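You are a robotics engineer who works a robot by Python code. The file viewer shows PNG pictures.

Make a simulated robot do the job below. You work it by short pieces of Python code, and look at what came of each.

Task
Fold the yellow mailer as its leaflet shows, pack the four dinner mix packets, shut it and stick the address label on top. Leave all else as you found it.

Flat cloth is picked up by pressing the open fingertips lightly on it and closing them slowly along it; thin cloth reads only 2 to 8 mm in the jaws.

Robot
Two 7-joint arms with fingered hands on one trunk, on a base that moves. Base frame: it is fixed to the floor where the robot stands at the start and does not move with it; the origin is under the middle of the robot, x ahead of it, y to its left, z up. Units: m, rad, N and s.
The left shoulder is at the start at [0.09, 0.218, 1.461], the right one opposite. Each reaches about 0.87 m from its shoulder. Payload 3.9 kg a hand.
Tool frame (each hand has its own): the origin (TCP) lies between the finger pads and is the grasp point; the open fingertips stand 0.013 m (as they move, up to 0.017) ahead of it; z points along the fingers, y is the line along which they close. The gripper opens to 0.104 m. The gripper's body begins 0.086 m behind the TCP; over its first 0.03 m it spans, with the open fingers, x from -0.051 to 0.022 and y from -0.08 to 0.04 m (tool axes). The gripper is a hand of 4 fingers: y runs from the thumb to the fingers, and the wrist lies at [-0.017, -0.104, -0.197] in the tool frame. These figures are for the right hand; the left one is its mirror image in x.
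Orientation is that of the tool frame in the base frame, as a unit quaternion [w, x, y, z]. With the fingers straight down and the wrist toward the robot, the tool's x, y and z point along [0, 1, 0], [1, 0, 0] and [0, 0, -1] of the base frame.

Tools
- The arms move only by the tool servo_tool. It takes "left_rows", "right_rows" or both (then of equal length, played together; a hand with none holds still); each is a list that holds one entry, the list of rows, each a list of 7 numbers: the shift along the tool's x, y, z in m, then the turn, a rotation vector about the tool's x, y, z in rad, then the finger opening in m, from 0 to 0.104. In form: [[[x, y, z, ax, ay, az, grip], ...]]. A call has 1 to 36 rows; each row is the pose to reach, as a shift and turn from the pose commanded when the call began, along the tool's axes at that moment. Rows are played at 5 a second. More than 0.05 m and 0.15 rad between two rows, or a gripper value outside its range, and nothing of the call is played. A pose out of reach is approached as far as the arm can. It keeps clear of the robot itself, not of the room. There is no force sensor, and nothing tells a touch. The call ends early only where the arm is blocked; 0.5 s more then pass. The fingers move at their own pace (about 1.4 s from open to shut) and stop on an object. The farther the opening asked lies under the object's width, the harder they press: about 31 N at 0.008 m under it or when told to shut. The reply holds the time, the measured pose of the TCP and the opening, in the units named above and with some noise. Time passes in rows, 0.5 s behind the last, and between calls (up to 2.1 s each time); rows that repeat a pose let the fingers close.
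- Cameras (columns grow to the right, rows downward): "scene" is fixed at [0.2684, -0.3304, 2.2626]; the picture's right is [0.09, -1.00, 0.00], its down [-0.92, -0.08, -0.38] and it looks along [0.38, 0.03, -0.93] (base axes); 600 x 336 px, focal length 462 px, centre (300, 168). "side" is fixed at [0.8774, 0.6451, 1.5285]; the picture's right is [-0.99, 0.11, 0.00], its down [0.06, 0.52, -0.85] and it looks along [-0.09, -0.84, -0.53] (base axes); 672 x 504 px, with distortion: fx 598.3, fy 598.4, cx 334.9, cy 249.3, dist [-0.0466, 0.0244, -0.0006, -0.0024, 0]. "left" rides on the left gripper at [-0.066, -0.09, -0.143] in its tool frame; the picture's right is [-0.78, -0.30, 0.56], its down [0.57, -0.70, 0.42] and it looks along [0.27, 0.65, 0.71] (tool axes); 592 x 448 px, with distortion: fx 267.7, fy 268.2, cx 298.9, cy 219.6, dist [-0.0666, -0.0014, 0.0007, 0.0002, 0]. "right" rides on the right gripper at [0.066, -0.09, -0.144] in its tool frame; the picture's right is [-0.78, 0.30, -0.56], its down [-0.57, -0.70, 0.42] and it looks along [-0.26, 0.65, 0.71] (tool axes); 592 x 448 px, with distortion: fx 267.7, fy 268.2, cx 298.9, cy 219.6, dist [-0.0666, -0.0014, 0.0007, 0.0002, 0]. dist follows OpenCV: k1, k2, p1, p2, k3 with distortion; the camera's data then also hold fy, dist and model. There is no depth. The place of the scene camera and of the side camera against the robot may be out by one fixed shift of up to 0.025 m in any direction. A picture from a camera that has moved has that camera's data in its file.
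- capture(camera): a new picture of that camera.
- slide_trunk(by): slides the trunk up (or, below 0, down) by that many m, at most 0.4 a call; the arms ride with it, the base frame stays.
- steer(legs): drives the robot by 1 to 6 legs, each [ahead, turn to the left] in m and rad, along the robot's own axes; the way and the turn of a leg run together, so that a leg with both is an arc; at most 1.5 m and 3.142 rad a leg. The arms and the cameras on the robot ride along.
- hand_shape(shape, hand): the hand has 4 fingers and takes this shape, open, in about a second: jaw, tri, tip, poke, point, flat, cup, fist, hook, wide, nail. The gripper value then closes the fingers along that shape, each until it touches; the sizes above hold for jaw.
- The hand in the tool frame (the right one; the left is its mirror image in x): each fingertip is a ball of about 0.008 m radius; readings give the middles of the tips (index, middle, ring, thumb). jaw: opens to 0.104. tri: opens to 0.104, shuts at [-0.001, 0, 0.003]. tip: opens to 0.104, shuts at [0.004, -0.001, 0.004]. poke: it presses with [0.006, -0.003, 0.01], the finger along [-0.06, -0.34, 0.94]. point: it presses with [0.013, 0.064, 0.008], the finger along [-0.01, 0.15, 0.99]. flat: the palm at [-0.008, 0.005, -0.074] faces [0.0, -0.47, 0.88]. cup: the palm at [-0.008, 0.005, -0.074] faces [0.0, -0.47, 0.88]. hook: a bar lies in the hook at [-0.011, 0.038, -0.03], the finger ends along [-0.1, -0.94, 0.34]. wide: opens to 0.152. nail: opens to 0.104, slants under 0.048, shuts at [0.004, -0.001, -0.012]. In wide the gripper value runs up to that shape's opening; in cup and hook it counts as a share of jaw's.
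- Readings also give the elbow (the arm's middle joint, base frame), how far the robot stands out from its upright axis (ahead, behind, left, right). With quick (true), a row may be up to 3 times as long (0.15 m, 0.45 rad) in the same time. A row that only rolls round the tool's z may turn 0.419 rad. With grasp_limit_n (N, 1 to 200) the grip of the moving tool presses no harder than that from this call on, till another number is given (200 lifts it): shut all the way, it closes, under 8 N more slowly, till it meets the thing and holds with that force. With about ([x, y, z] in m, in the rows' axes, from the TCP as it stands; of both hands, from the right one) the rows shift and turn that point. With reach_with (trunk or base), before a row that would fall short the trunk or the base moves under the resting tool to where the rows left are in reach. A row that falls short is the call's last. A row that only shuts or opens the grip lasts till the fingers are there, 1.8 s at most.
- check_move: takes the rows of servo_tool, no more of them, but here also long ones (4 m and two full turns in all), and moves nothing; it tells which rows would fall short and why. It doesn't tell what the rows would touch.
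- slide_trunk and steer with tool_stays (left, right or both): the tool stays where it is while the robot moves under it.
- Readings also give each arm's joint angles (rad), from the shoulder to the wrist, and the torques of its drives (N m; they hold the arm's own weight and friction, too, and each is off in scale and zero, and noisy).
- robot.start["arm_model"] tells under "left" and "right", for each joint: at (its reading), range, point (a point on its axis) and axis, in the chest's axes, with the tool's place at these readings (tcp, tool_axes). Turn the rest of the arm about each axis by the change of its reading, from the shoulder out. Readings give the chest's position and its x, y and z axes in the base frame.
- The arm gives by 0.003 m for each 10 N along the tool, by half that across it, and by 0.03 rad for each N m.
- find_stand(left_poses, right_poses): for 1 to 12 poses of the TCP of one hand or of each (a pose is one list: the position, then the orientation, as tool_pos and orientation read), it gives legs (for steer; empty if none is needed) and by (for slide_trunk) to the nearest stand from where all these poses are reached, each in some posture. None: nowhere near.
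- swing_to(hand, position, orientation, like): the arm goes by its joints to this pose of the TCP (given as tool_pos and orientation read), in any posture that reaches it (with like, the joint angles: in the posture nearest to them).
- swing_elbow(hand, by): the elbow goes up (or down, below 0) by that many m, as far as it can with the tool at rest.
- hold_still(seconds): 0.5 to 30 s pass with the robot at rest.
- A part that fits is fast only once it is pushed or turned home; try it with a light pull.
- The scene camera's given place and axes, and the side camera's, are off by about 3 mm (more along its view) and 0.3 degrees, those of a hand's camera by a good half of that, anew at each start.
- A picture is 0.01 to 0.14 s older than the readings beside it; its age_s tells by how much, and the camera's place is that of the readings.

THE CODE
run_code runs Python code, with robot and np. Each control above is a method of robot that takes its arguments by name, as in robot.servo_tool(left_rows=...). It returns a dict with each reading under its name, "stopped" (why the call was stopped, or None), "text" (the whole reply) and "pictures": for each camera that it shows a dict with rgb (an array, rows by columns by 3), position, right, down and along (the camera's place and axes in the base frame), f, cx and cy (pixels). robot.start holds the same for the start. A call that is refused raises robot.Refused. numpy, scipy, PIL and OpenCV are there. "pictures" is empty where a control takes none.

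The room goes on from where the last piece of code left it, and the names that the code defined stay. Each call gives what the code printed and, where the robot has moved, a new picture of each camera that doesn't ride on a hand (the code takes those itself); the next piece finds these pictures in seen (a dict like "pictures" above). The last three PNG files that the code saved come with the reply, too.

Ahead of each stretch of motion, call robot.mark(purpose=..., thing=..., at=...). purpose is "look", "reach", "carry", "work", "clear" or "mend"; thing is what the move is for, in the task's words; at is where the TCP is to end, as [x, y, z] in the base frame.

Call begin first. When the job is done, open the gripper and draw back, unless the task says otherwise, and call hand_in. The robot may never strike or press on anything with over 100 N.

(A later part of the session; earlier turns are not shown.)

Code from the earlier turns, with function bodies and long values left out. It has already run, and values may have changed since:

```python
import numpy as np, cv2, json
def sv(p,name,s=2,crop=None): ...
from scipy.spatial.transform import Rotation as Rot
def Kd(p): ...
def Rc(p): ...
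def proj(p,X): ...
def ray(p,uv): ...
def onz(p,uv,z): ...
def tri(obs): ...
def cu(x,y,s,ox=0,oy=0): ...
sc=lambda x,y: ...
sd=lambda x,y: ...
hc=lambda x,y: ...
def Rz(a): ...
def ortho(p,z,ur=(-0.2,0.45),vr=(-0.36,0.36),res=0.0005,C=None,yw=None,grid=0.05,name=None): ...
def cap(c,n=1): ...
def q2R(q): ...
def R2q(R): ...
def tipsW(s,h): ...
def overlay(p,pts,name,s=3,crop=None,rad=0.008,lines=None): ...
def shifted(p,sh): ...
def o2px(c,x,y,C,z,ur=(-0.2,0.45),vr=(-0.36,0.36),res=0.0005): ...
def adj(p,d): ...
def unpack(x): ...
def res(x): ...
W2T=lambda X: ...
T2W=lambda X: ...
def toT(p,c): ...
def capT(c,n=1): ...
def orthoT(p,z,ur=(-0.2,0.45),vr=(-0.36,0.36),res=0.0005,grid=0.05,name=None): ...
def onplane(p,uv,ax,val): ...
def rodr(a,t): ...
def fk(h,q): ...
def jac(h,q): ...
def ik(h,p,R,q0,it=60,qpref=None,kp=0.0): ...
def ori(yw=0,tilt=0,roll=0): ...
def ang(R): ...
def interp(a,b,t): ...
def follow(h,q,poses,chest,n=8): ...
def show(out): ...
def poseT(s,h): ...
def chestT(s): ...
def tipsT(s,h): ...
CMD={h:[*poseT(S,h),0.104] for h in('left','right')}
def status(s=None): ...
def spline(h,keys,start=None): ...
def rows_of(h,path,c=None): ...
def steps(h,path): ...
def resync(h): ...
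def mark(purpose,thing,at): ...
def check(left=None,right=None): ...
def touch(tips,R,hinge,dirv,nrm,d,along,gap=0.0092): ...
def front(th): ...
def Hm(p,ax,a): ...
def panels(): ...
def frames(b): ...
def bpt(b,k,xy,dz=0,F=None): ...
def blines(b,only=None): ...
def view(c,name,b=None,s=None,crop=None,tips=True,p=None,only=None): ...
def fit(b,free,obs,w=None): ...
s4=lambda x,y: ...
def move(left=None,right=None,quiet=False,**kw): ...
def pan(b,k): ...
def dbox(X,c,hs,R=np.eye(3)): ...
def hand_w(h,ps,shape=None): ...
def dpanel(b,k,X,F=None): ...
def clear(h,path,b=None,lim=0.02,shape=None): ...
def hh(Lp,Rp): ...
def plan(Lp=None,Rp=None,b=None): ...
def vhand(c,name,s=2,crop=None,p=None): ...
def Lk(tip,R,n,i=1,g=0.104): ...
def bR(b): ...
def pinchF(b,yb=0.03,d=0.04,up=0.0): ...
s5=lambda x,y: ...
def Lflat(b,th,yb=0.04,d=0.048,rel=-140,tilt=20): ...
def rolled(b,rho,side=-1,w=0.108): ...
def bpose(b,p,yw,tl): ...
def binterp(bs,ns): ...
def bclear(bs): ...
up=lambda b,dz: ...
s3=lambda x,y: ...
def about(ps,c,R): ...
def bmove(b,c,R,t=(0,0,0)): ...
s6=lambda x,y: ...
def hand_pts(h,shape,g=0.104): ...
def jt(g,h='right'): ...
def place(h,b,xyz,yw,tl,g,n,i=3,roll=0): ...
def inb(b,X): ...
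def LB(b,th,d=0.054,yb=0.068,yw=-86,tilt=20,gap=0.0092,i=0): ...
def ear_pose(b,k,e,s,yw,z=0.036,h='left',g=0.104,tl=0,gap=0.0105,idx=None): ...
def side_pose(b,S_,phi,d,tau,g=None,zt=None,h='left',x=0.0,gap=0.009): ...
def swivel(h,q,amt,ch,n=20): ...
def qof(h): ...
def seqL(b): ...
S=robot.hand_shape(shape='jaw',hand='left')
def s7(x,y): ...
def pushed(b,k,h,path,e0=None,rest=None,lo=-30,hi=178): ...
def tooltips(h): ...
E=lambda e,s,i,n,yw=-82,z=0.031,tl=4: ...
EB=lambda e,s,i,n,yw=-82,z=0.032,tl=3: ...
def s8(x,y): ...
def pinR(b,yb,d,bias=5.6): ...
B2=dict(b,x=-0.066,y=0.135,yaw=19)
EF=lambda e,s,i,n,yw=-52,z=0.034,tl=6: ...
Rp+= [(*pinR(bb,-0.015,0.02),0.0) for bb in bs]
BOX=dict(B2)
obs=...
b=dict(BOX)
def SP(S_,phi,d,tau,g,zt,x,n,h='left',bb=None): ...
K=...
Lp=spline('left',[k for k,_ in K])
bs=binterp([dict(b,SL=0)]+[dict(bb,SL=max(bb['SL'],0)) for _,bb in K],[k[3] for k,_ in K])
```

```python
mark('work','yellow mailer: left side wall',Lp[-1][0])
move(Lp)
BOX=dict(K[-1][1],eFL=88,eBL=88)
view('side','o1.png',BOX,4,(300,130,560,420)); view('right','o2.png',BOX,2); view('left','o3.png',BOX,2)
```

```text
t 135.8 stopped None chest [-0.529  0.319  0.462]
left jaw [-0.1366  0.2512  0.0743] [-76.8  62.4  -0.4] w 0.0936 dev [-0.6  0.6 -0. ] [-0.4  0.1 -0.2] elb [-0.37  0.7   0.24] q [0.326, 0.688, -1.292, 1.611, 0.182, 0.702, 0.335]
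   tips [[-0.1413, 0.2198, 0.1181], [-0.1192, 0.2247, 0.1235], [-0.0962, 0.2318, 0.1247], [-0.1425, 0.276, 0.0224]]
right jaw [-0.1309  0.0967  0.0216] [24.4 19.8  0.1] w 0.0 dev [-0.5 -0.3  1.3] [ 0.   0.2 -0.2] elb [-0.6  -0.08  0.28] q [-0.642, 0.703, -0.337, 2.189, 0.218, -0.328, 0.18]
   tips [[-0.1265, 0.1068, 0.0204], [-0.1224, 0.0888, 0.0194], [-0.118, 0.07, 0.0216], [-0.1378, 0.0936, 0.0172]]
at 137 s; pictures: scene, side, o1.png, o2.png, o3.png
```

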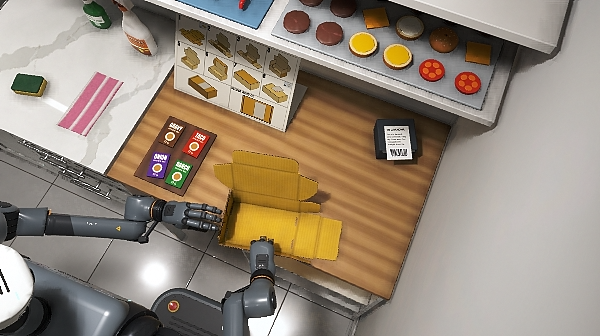

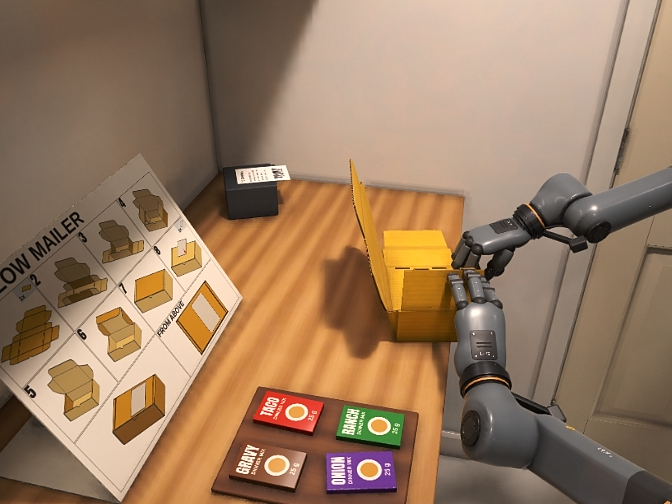

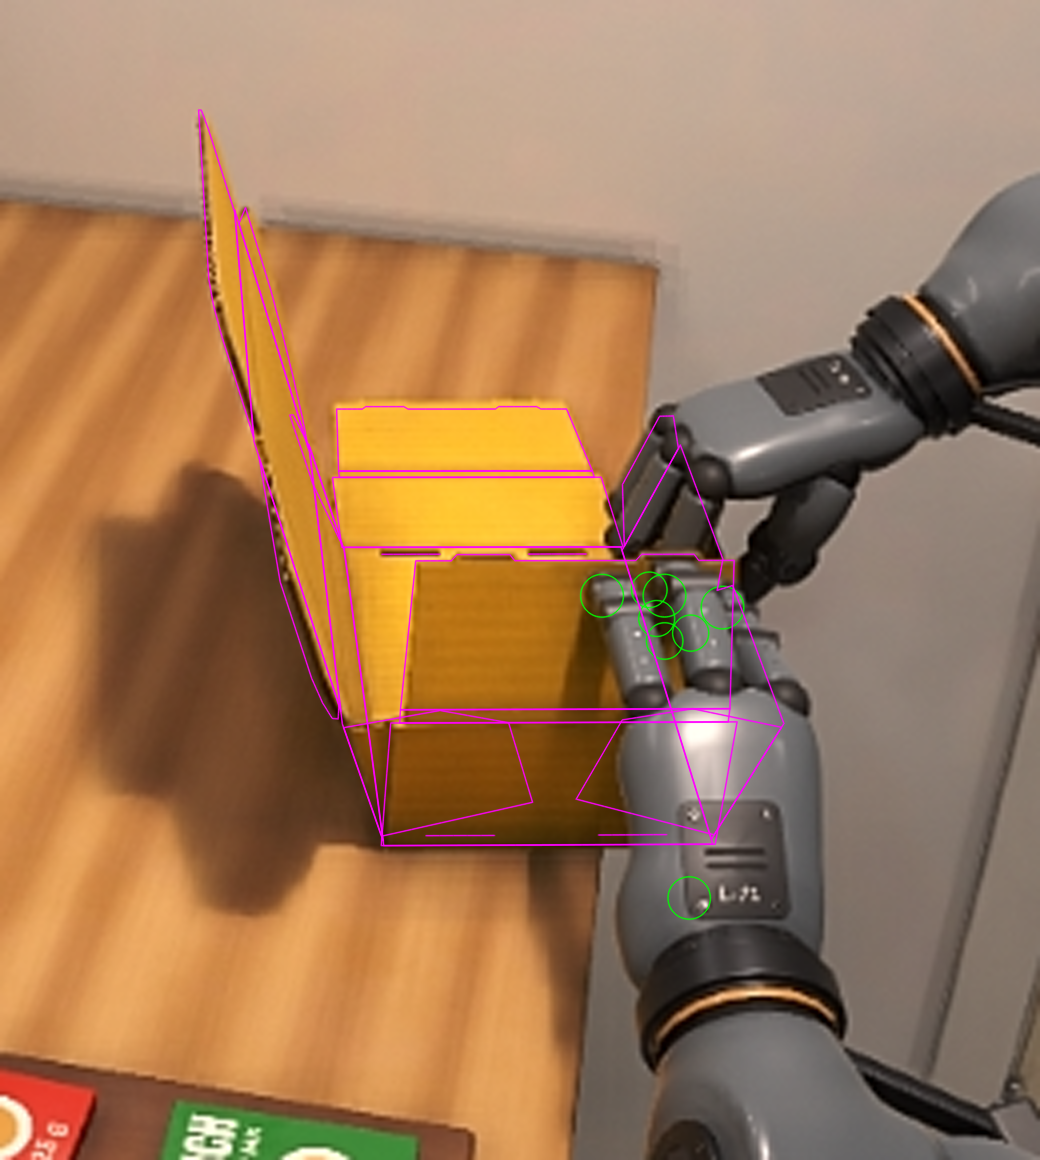

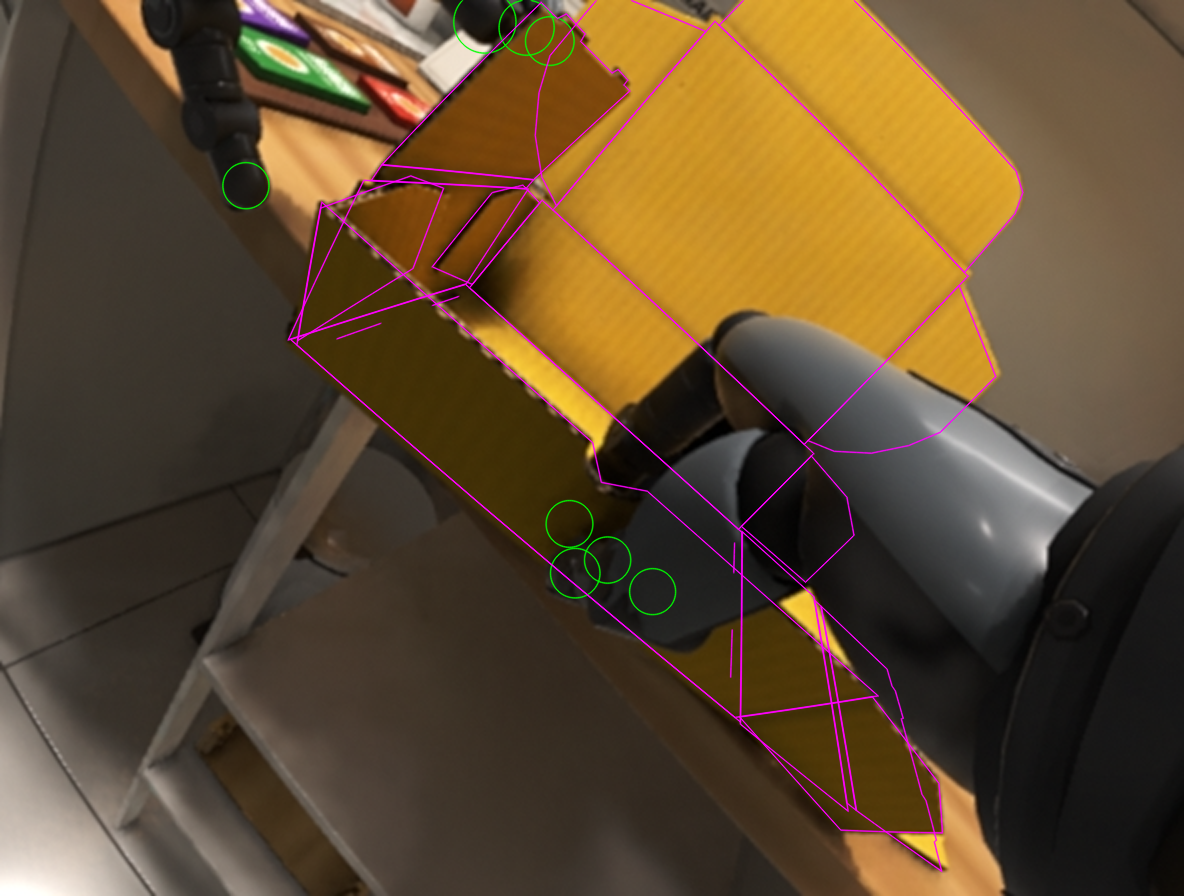

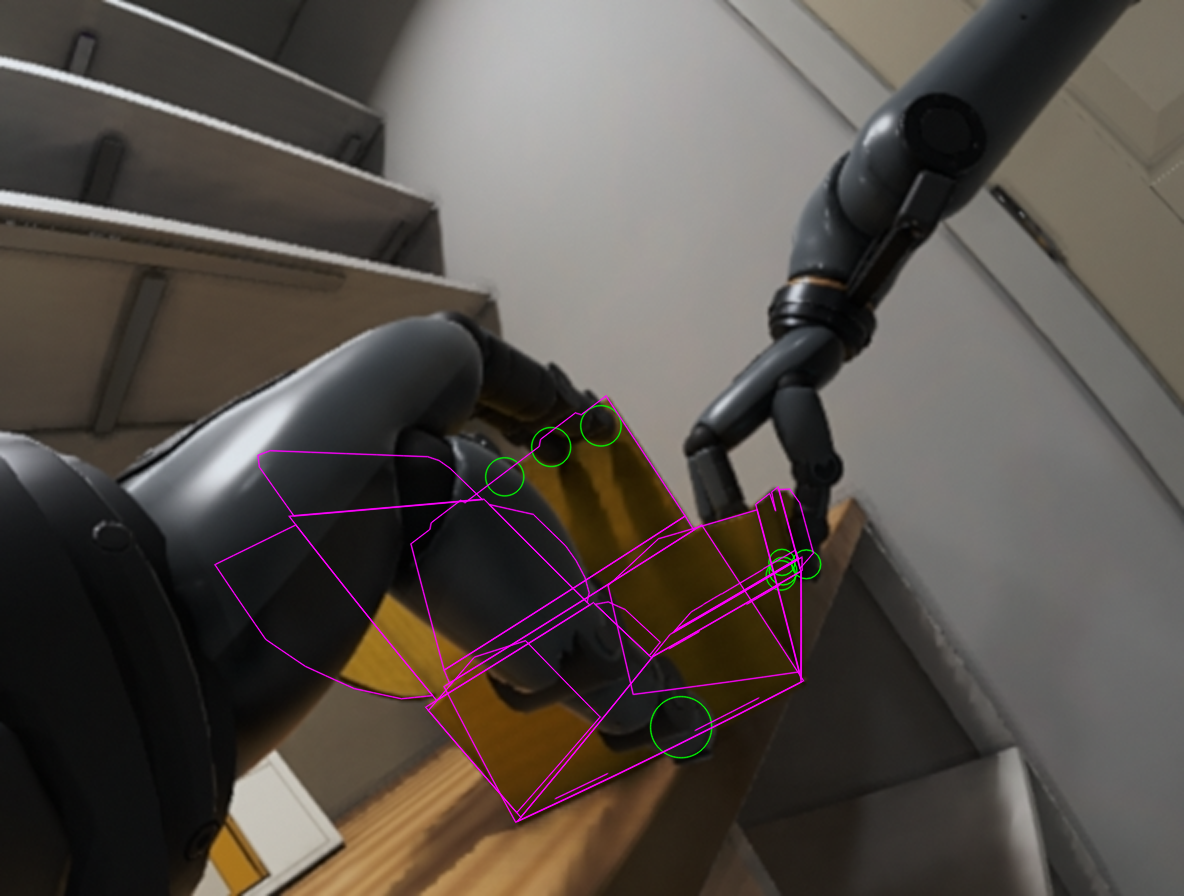

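```python
b=dict(BOX,eFL=90,eBL=90)
print(tooltips('left').round(1))
K=[SP(91,38,0.051,56,0.092,None,-0.031,3),SP(91,64,0.049,46,0.078,None,-0.029,3),SP(90,92,0.047,None,None,0.034,-0.026,4)]
K2=[SP(90,115,0.045,None,None,0.033,-0.023,3),SP(90,138,0.043,None,None,0.032,-0.02,3),SP(90,160,0.040,None,None,0.03,-0.018,3),SP(90,178,0.038,None,None,0.028,-0.018,3)]
for k,_ in K+K2: print(inb(b,k[0]).round(4),ang(k[1]),round(k[2],4))
Lp=spline('left',[k for k,_ in K]); bs=binterp([b]+[bb for _,bb in K],[k[3] for k,_ in K])
plan(Lp,None,bs)
Lp2=spline('left',[k for k,_ in K2],start=Lp[-1]); bs2=binterp([K[-1][1]]+[bb for _,bb in K2],[k[3] for k,_ in K2]); clear('left',Lp2,bs2); hh(Lp2,[CMD['right']]); clear('right',[CMD['right']]*10,bs,lim=0.05)
show(follow('left',qof('left'),Lp+Lp2,chestT(S),3)[::3])
```

```text
[[ 0.2 -5.5  1.9]
 [-0.  -0.6 -0.5]
 [ 0.2 -0.3  1.3]
 [-0.1  0.2  0.4]]
[-0.042   0.1133  0.0734] [-77.  56.   0.] 0.092
[-0.04    0.0986  0.0679] [-77.  46.   0.] 0.078
[-0.037   0.0889  0.0596] [-77.   33.8   0. ] 0.0569
[-0.034   0.0891  0.0499] [-77.   20.9   0. ] 0.0468
[-0.031   0.0925  0.0416] [-77.    8.2   0. ] 0.0346
[-0.029   0.0984  0.0358] [-77.   -0.7   0. ] 0.021
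[-0.029   0.1039  0.0327] [-77.   -5.8   0. ] 0.0094
left n 10 steps [0.01 0.07]
  err 0.000 ymin 0.35 marg 0.72
  q [ 0.62  0.69 -1.45  1.79  0.16  0.03  0.56] err 0.000 elb [-0.3   0.7   0.28] wr [-0.15  0.4   0.16] ymin 0.35 marg 0.72 j4
every row is in reach
left 
  left near: IL -0mm(itip@1), eFL 4mm(ttip@9), SL 1mm(ttip@9), rL 19mm(td@9)
  hand-hand (np.float64(0.036), 'itip', 'ipip', 9)
  left near: eFL 3mm(ttip@10), SL -0mm(ttip@10), rL 13mm(td@7), IL -0mm(itip@1), eBL 7mm(rtip@11), base 16mm(itip@11), table 19mm(mtip@11)
  hand-hand (np.float64(0.028), 'ipip', 'ipip', 6)
  right near: table 13mm(mtip@0), base 8mm(itip@0), F -2mm(ttip@0), IL 25mm(ipip@8)
  q [ 0.33  0.69 -1.29  1.62  0.18  0.66  0.34] err 0.000 elb [-0.37  0.7   0.24] wr [-0.17  0.47  0.08] ymin 0.41 marg 0.89 j4
  q [ 0.39  0.67 -1.31  1.68  0.16  0.45  0.39] err 0.000 elb [-0.35  0.7   0.24] wr [-0.16  0.44  0.11] ymin 0.39 marg 0.83 j4
  q [ 0.5   0.69 -1.37  1.75  0.15  0.21  0.48] err 0.000 elb [-0.32  0.7   0.26] wr [-0.15  0.42  0.14] ymin 0.37 marg 0.76 j4
  q [ 0.62  0.69 -1.45  1.79  0.16  0.03  0.56] err 0.000 elb [-0.3   0.7   0.28] wr [-0.15  0.4   0.16] ymin 0.35 marg 0.72 j4
  q [ 0.87  0.69 -1.62  1.83  0.27 -0.18  0.66] err 0.000 elb [-0.25  0.68  0.32] wr [-0.14  0.37  0.2 ] ymin 0.33 marg 0.68 j4
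  q [ 1.13  0.62 -1.79  1.85  0.48 -0.34  0.71] err 0.000 elb [-0.2   0.65  0.37] wr [-0.13  0.34  0.22] ymin 0.30 marg 0.67 j4
  q [ 1.31  0.55 -1.9   1.84  0.68 -0.41  0.71] err 0.000 elb [-0.18  0.62  0.41] wr [-0.12  0.32  0.23] ymin 0.29 marg 0.67 j3
  q [ 1.4   0.5  -1.94  1.83  0.81 -0.45  0.69] err 0.000 elb [-0.17  0.6   0.43] wr [-0.12  0.31  0.24] ymin 0.28 marg 0.62 j3
at 137 s; pictures: scene, side
```

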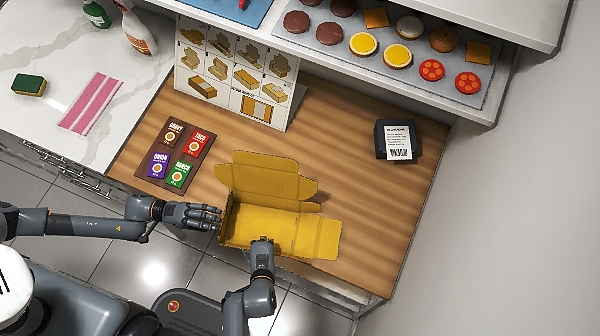

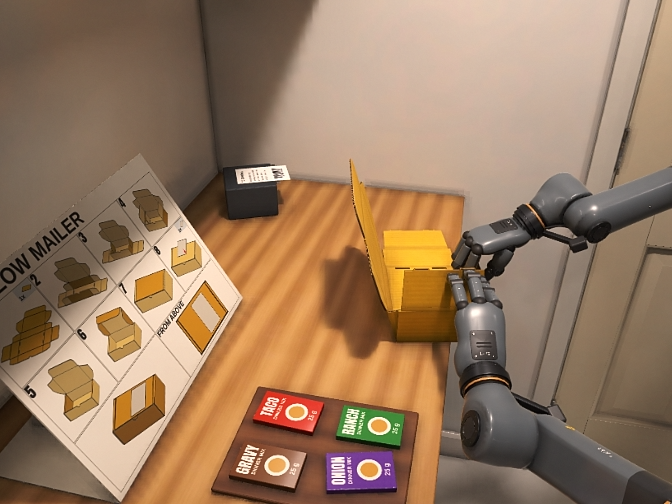

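```python
mark('work','yellow mailer: left inner wall',Lp[-1][0])
move(Lp)
BOX=dict(K[-1][1])
print(tooltips('left').round(1)); print(inb(BOX,tipsT(S,'left')).round(4))
view('side','o1.png',BOX,4,(300,130,560,420)); view('right','o2.png',BOX,2); view('left','o3.png',BOX,2)
```

```text
t 139.5 stopped None chest [-0.529  0.319  0.462]
left jaw [-0.1199  0.2055  0.0604] [-77.3  34.2   0.4] w 0.0572 dev [-0.4 -0.3  0.8] [-0.4 -0.4 -0.1] elb [-0.3   0.7   0.28] q [0.616, 0.693, -1.445, 1.789, 0.15, 0.04, 0.56]
   tips [[-0.1231, 0.172, 0.0777], [-0.1023, 0.1758, 0.0781], [-0.081, 0.183, 0.0822], [-0.1261, 0.2337, 0.0364]]
right jaw [-0.1307  0.0964  0.0217] [24.4 19.7  0. ] w 0.0 dev [-0.3 -0.5  1.4] [-0.1  0.3 -0.2] elb [-0.6  -0.08  0.28] q [-0.641, 0.703, -0.337, 2.187, 0.216, -0.328, 0.18]
   tips [[-0.1263, 0.1065, 0.0205], [-0.1222, 0.0885, 0.0195], [-0.1178, 0.0698, 0.0217], [-0.1376, 0.0933, 0.0173]]
[[-0.8 -0.4 -0.4]
 [-0.4  0.6 -0.1]
 [ 0.3  1.  -0.7]
 [ 0.1 -0.9  1.7]]
[[-0.0481  0.0568  0.0777]
 [-0.027   0.0558  0.0781]
 [-0.0046  0.0581  0.0822]
 [-0.0372  0.1176  0.0364]]
at 140 s; pictures: scene, side, o1.png, o2.png, o3.png
```

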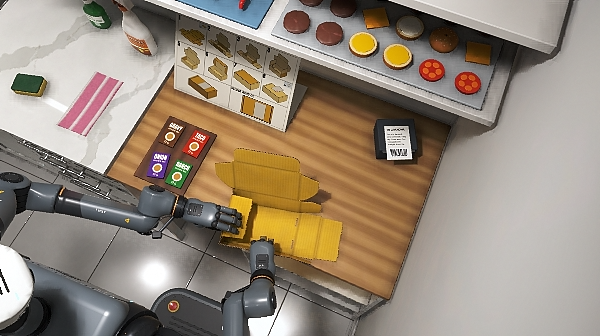

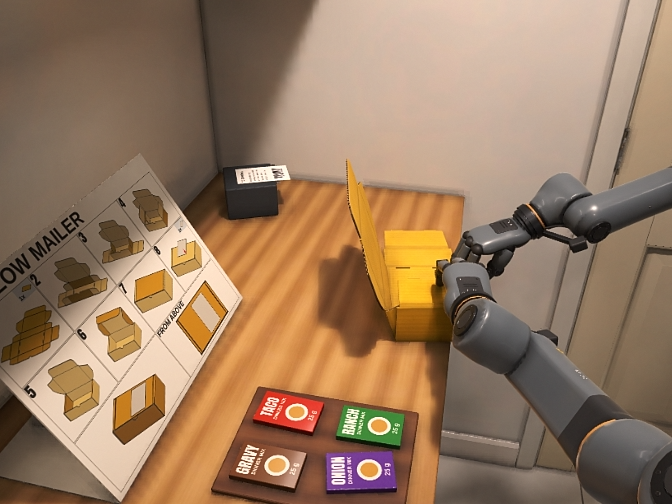

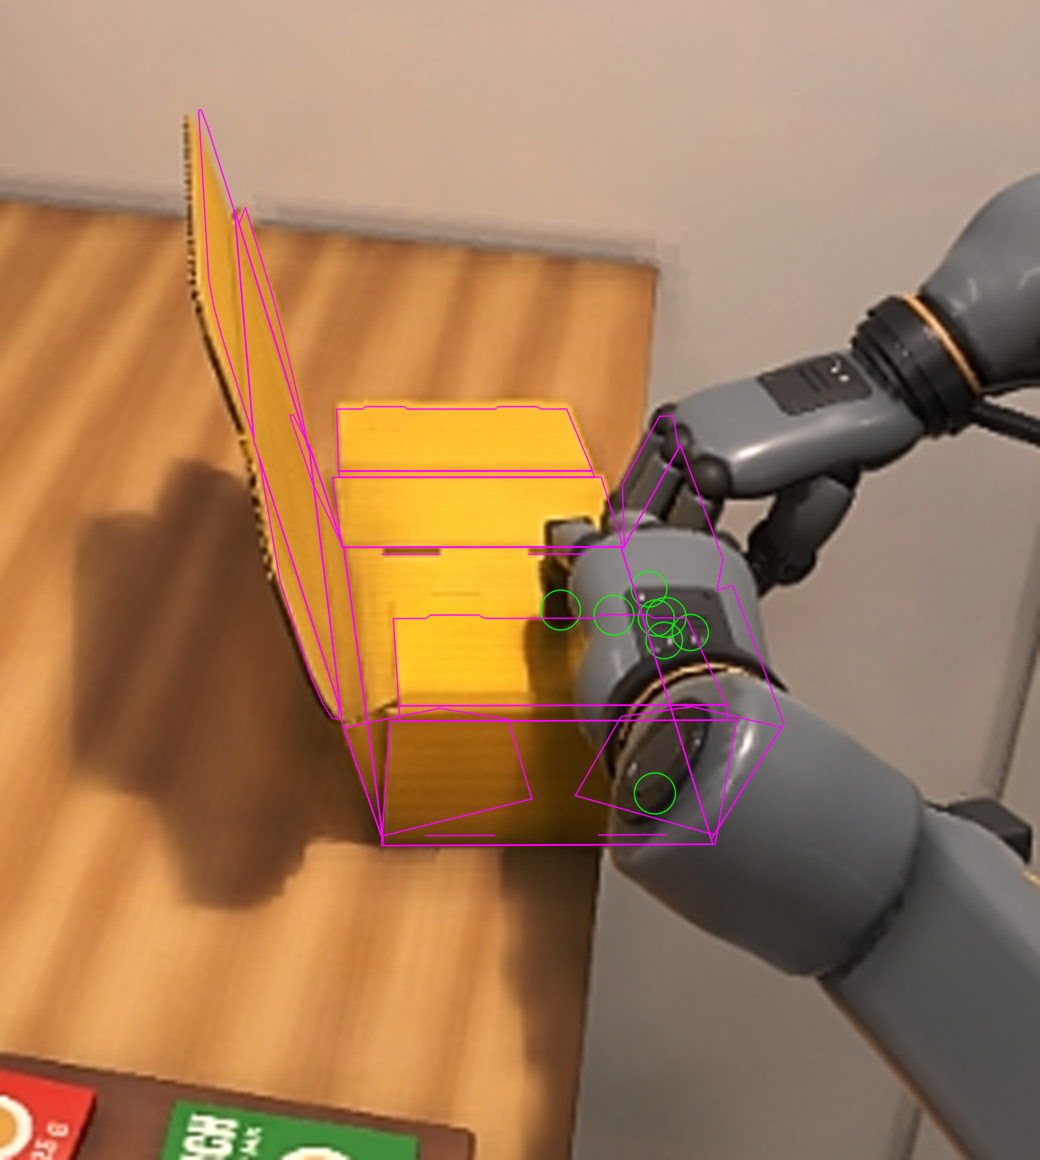

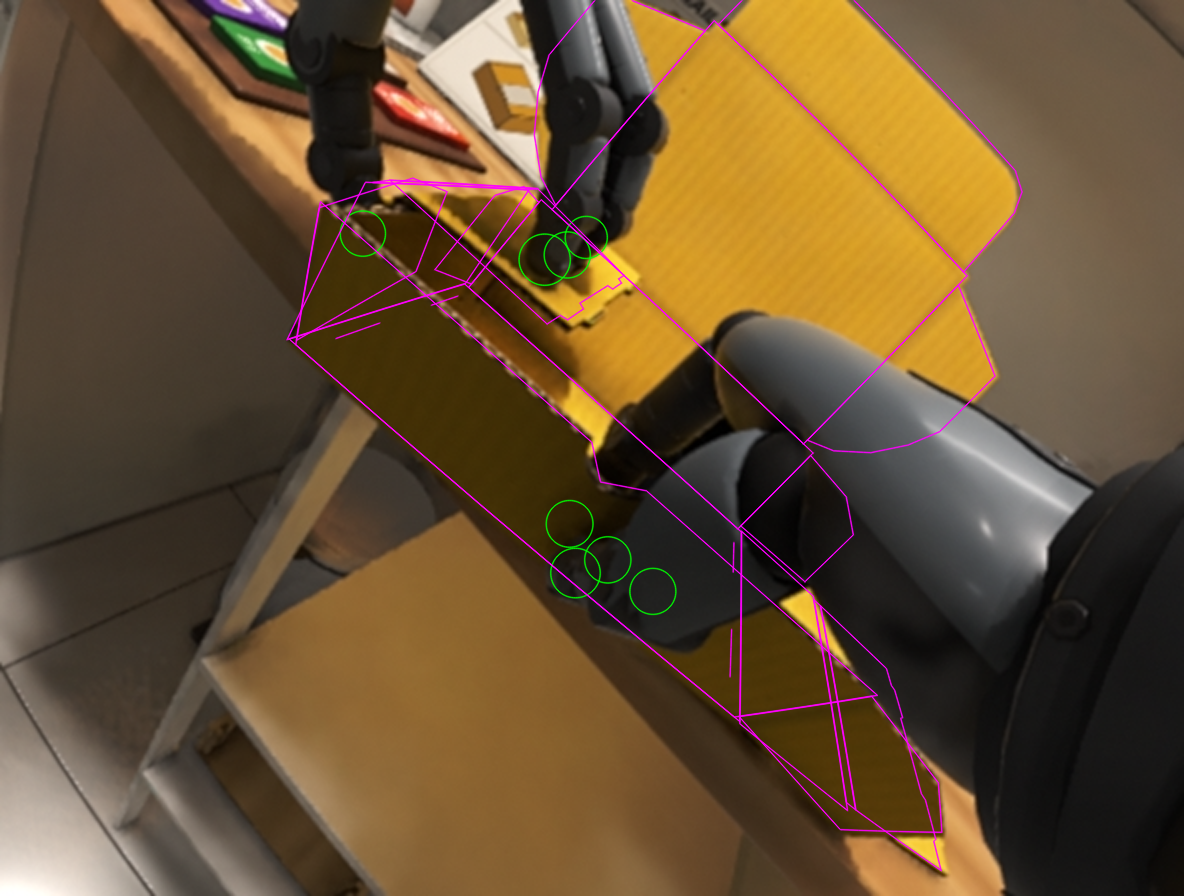

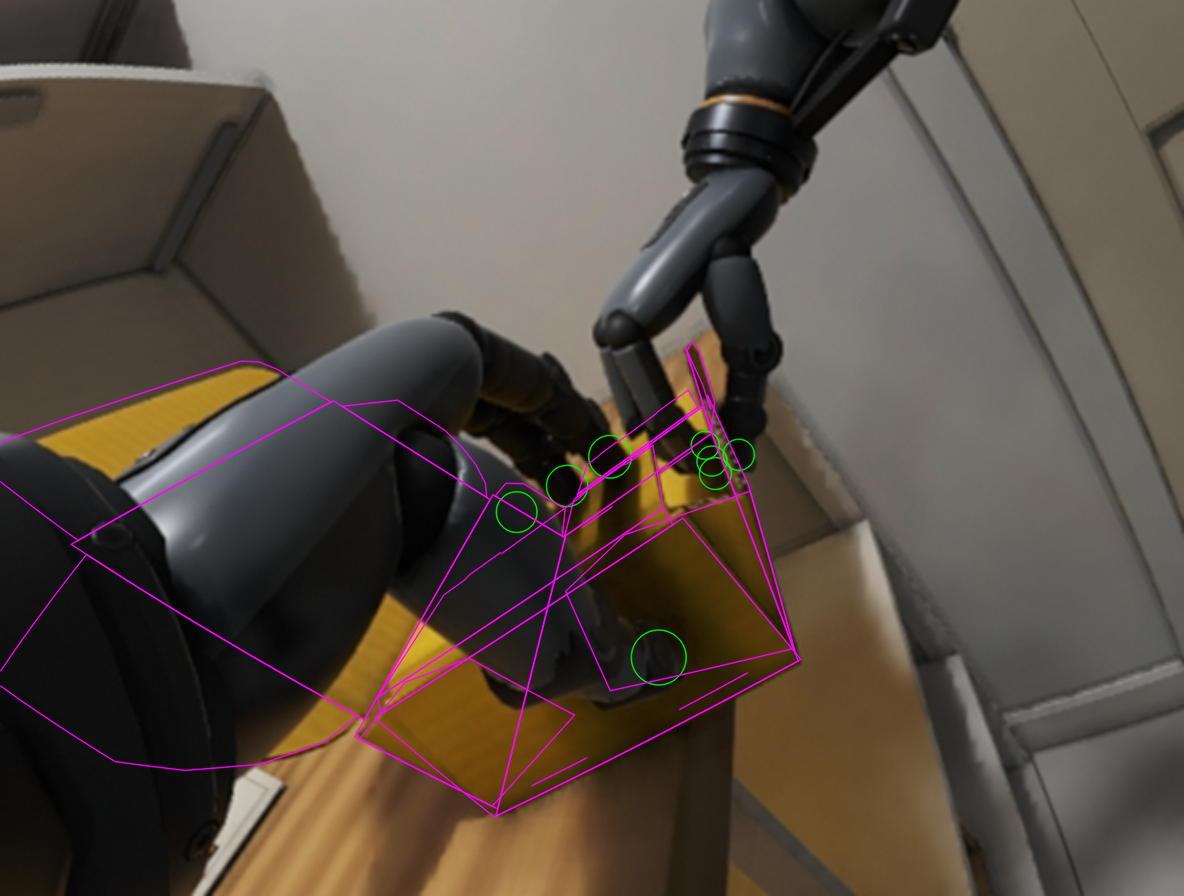

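```python
fit(BOX,['SL','IL','B'],[('right','IL',(-0.0605,0.2385),hc(568,326)),('right','IL',(0.0605,0.2385),hc(639,277)),('side','IL',(0.0605,0.2385),s8(391,602)),('side','tuck',(0.316,-0.076),s8(187,118))])
p=capT('right',4); sv(p,'o1.png',6,(140,70,340,220))
p=capT('left',4); sv(p,'o2.png',6,(260,180,420,350))
p=capT('scene',4); sv(p,'o3.png',10,(205,180,295,260))
```

```text
{'SL': 94.9, 'IL': 36.7, 'B': 70.8} res [0.4 0.9 0.2 1.2]
at 140 s; pictures: o1.png, o2.png, o3.png
```

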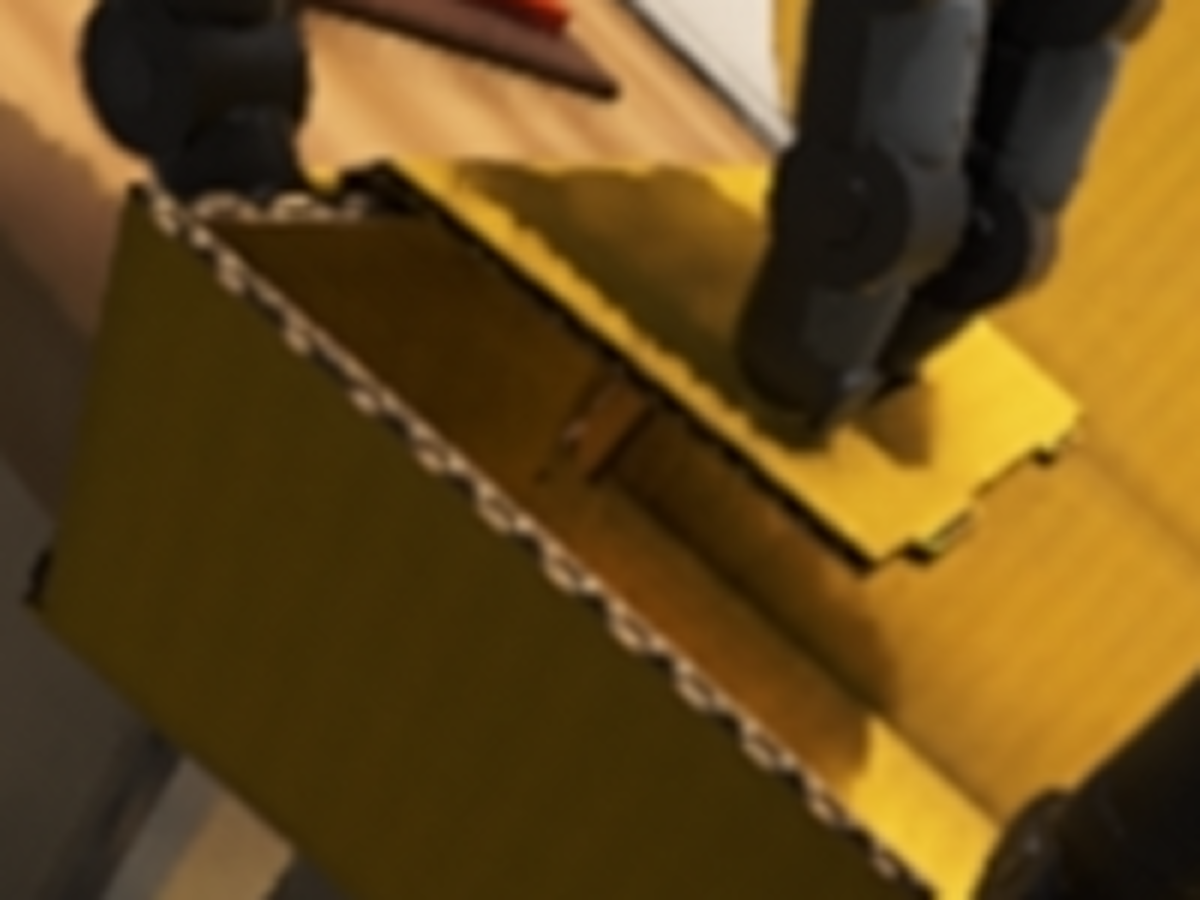

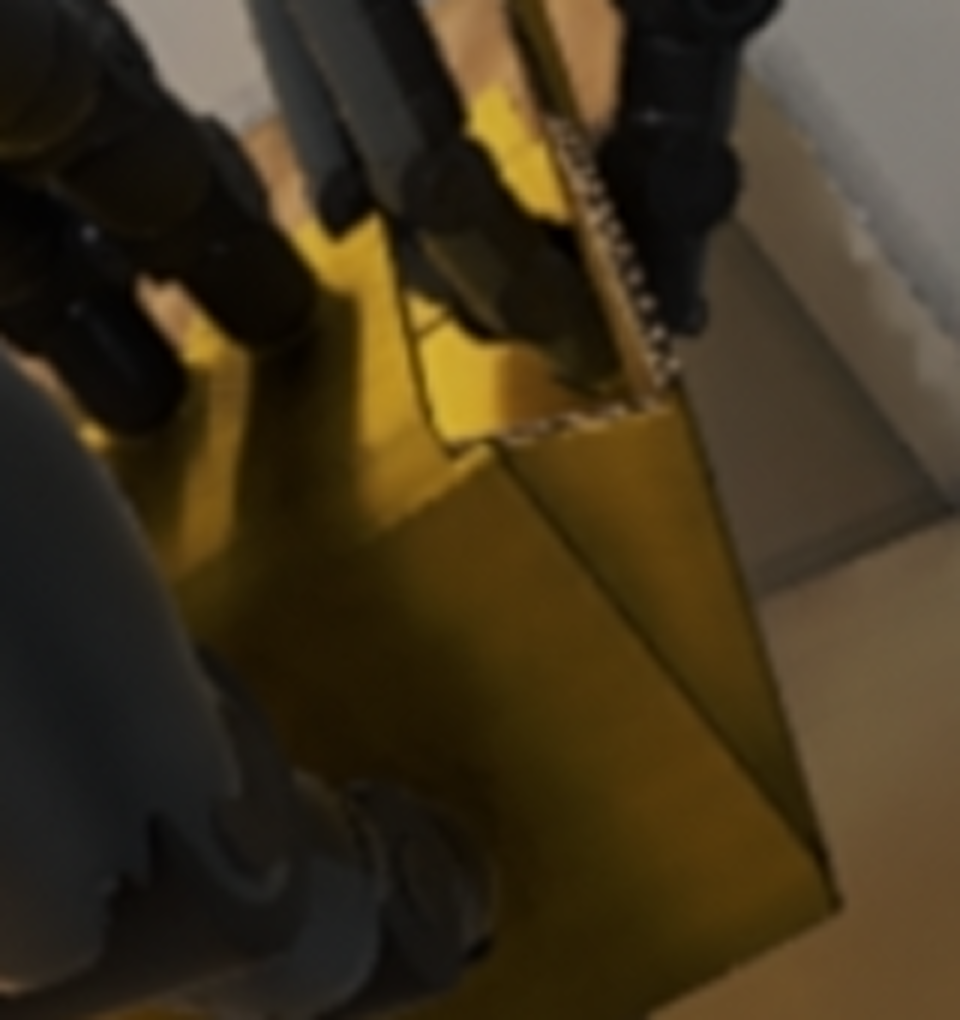

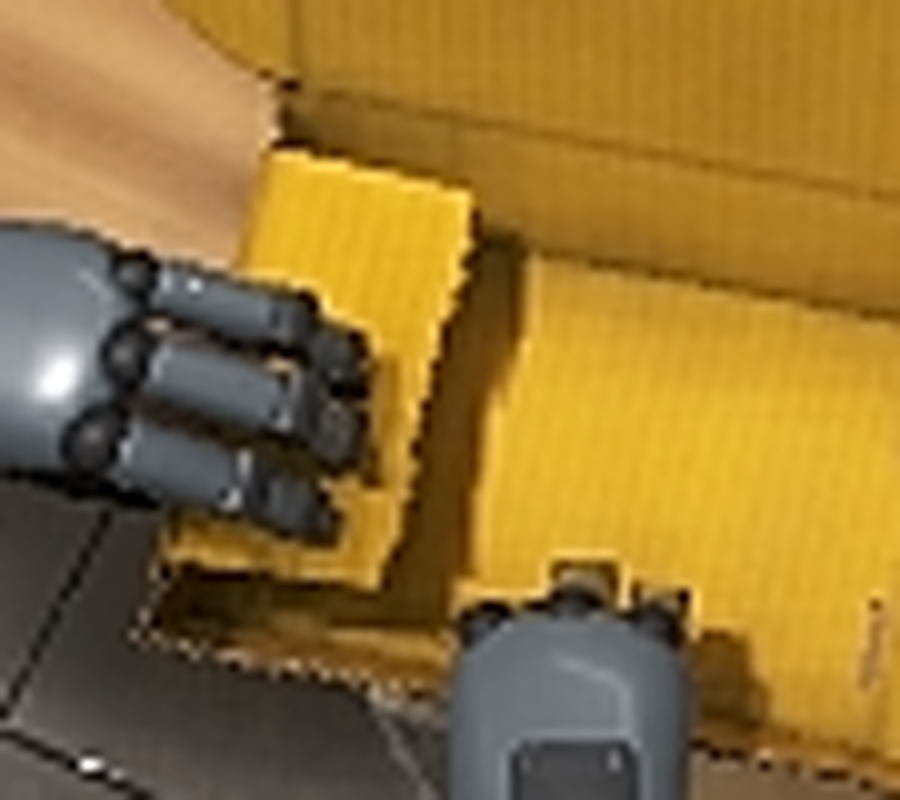

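```python
b=dict(BOX,SL=90)
K=[SP(90,112,0.046,None,None,0.034,-0.024,3),SP(88,138,0.044,None,None,0.033,-0.021,4)]
Lp=spline('left',[k for k,_ in K]); bs=binterp([b]+[bb for _,bb in K],[k[3] for k,_ in K])
hF,_,_,axF=pan(BOX,'F')
pr=about(CMD['right'][:2],hF,Rot.from_rotvec(axF*np.radians(16)).as_matrix()); print(ang(pr[1]),inb(b,pr[0]),inb(b,CMD['right'][0]))
Rp=spline('right',[(pr[0]+[0,0,-0.001],pr[1],0.0,5)])
plan(Lp,Rp,[dict(x,F=86) for x in bs])
```

```text
[23.9  4.3  3.2] [-0.06692686 -0.01464602  0.02115349] [-0.07218974 -0.01464602  0.02029385]
left n 7 steps [0.004 0.09 ]
  err 0.000 ymin 0.30 marg 0.66
  q [ 1.14  0.63 -1.8   1.85  0.47 -0.33  0.74] err 0.000 elb [-0.2   0.65  0.37] wr [-0.13  0.34  0.22] ymin 0.30 marg 0.66 j4
right n 7 steps [0.002 0.083]
  err 0.000 ymin -0.11 marg 0.28
  q [-0.46  0.84 -0.38  2.23  0.38 -0.7   0.29] err 0.000 elb [-0.54 -0.11  0.28] wr [-0.22  0.02  0.21] ymin -0.11 marg 0.28 j4
every row is in reach
left 
  left near: F 16mm(itip@1), eFL 3mm(ttip@3), SL -0mm(ttip@5), rL 12mm(td@6), IL -6mm(mtip@0)
  right near: table 9mm(mtip@4), base 5mm(mtip@4), F -6mm(itip@0)
  hand-hand (np.float64(0.032), 'ipip', 'ip', 5)
at 140 s; pictures: scene, side
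```

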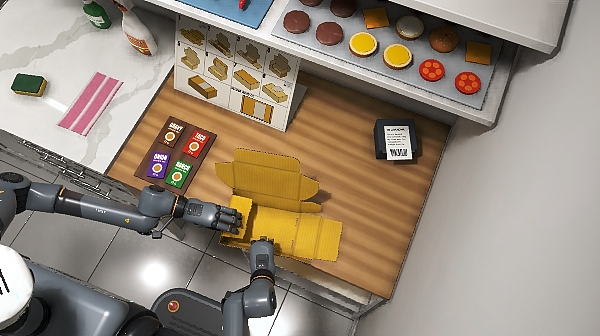

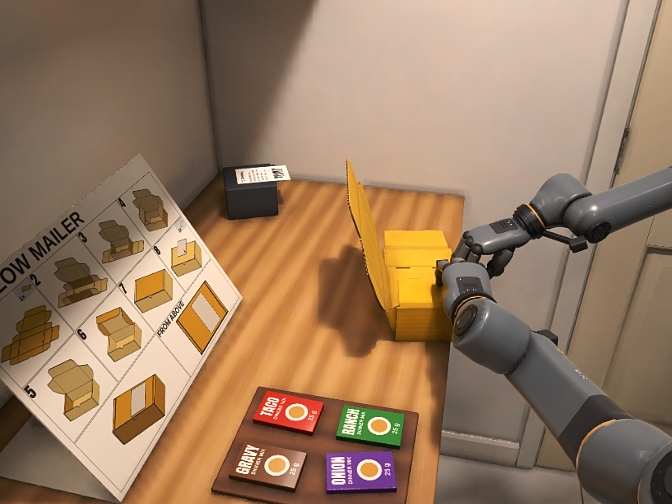

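```python
mark('work','yellow mailer: left inner wall',Lp[-1][0])
move(Lp,Rp)
BOX=dict(K[-1][1],F=85,B=78)
print(tooltips('left').round(1)); print(inb(BOX,tipsT(S,'left')).round(4))
view('side','o1.png',BOX,4,(300,130,560,420)); view('right','o2.png',BOX,2); view('left','o3.png',BOX,2)
```

```text
t 141.5 stopped None chest [-0.533  0.32   0.464]
left jaw [-0.1189  0.2033  0.0679] [-77.9  12.4   0.4] w 0.0451 dev [-3.3 -8.  25.7] [-4.1 -1.3 -0.8] elb [-0.2   0.66  0.37] q [1.114, 0.661, -1.751, 1.89, 0.438, -0.304, 0.721]
   tips [[-0.1223, 0.1694, 0.0718], [-0.102, 0.1737, 0.0732], [-0.0822, 0.1842, 0.073], [-0.1237, 0.2267, 0.0611]]
right jaw [-0.1305  0.0964  0.0211] [23.9  4.8  2.7] w 0.0 dev [-5.2 -1.7  0.9] [-0.2 -0.7 -0.1] elb [-0.54 -0.11  0.28] q [-0.466, 0.829, -0.375, 2.231, 0.367, -0.698, 0.288]
   tips [[-0.1284, 0.1055, 0.0177], [-0.1227, 0.0883, 0.0173], [-0.1191, 0.0707, 0.0212], [-0.1382, 0.093, 0.0172]]
[[-1.7  7.1 -0.9]
 [-0.7  7.4 -2.1]
 [ 0.2  1.4  0.9]
 [ 0.2  0.8 -0.8]]
[[-0.0479  0.0541  0.0718]
 [-0.0272  0.0538  0.0732]
 [-0.0055  0.0595  0.073 ]
 [-0.0364  0.1102  0.0611]]
at 141 s; pictures: scene, side, o1.png, o2.png, o3.png
```

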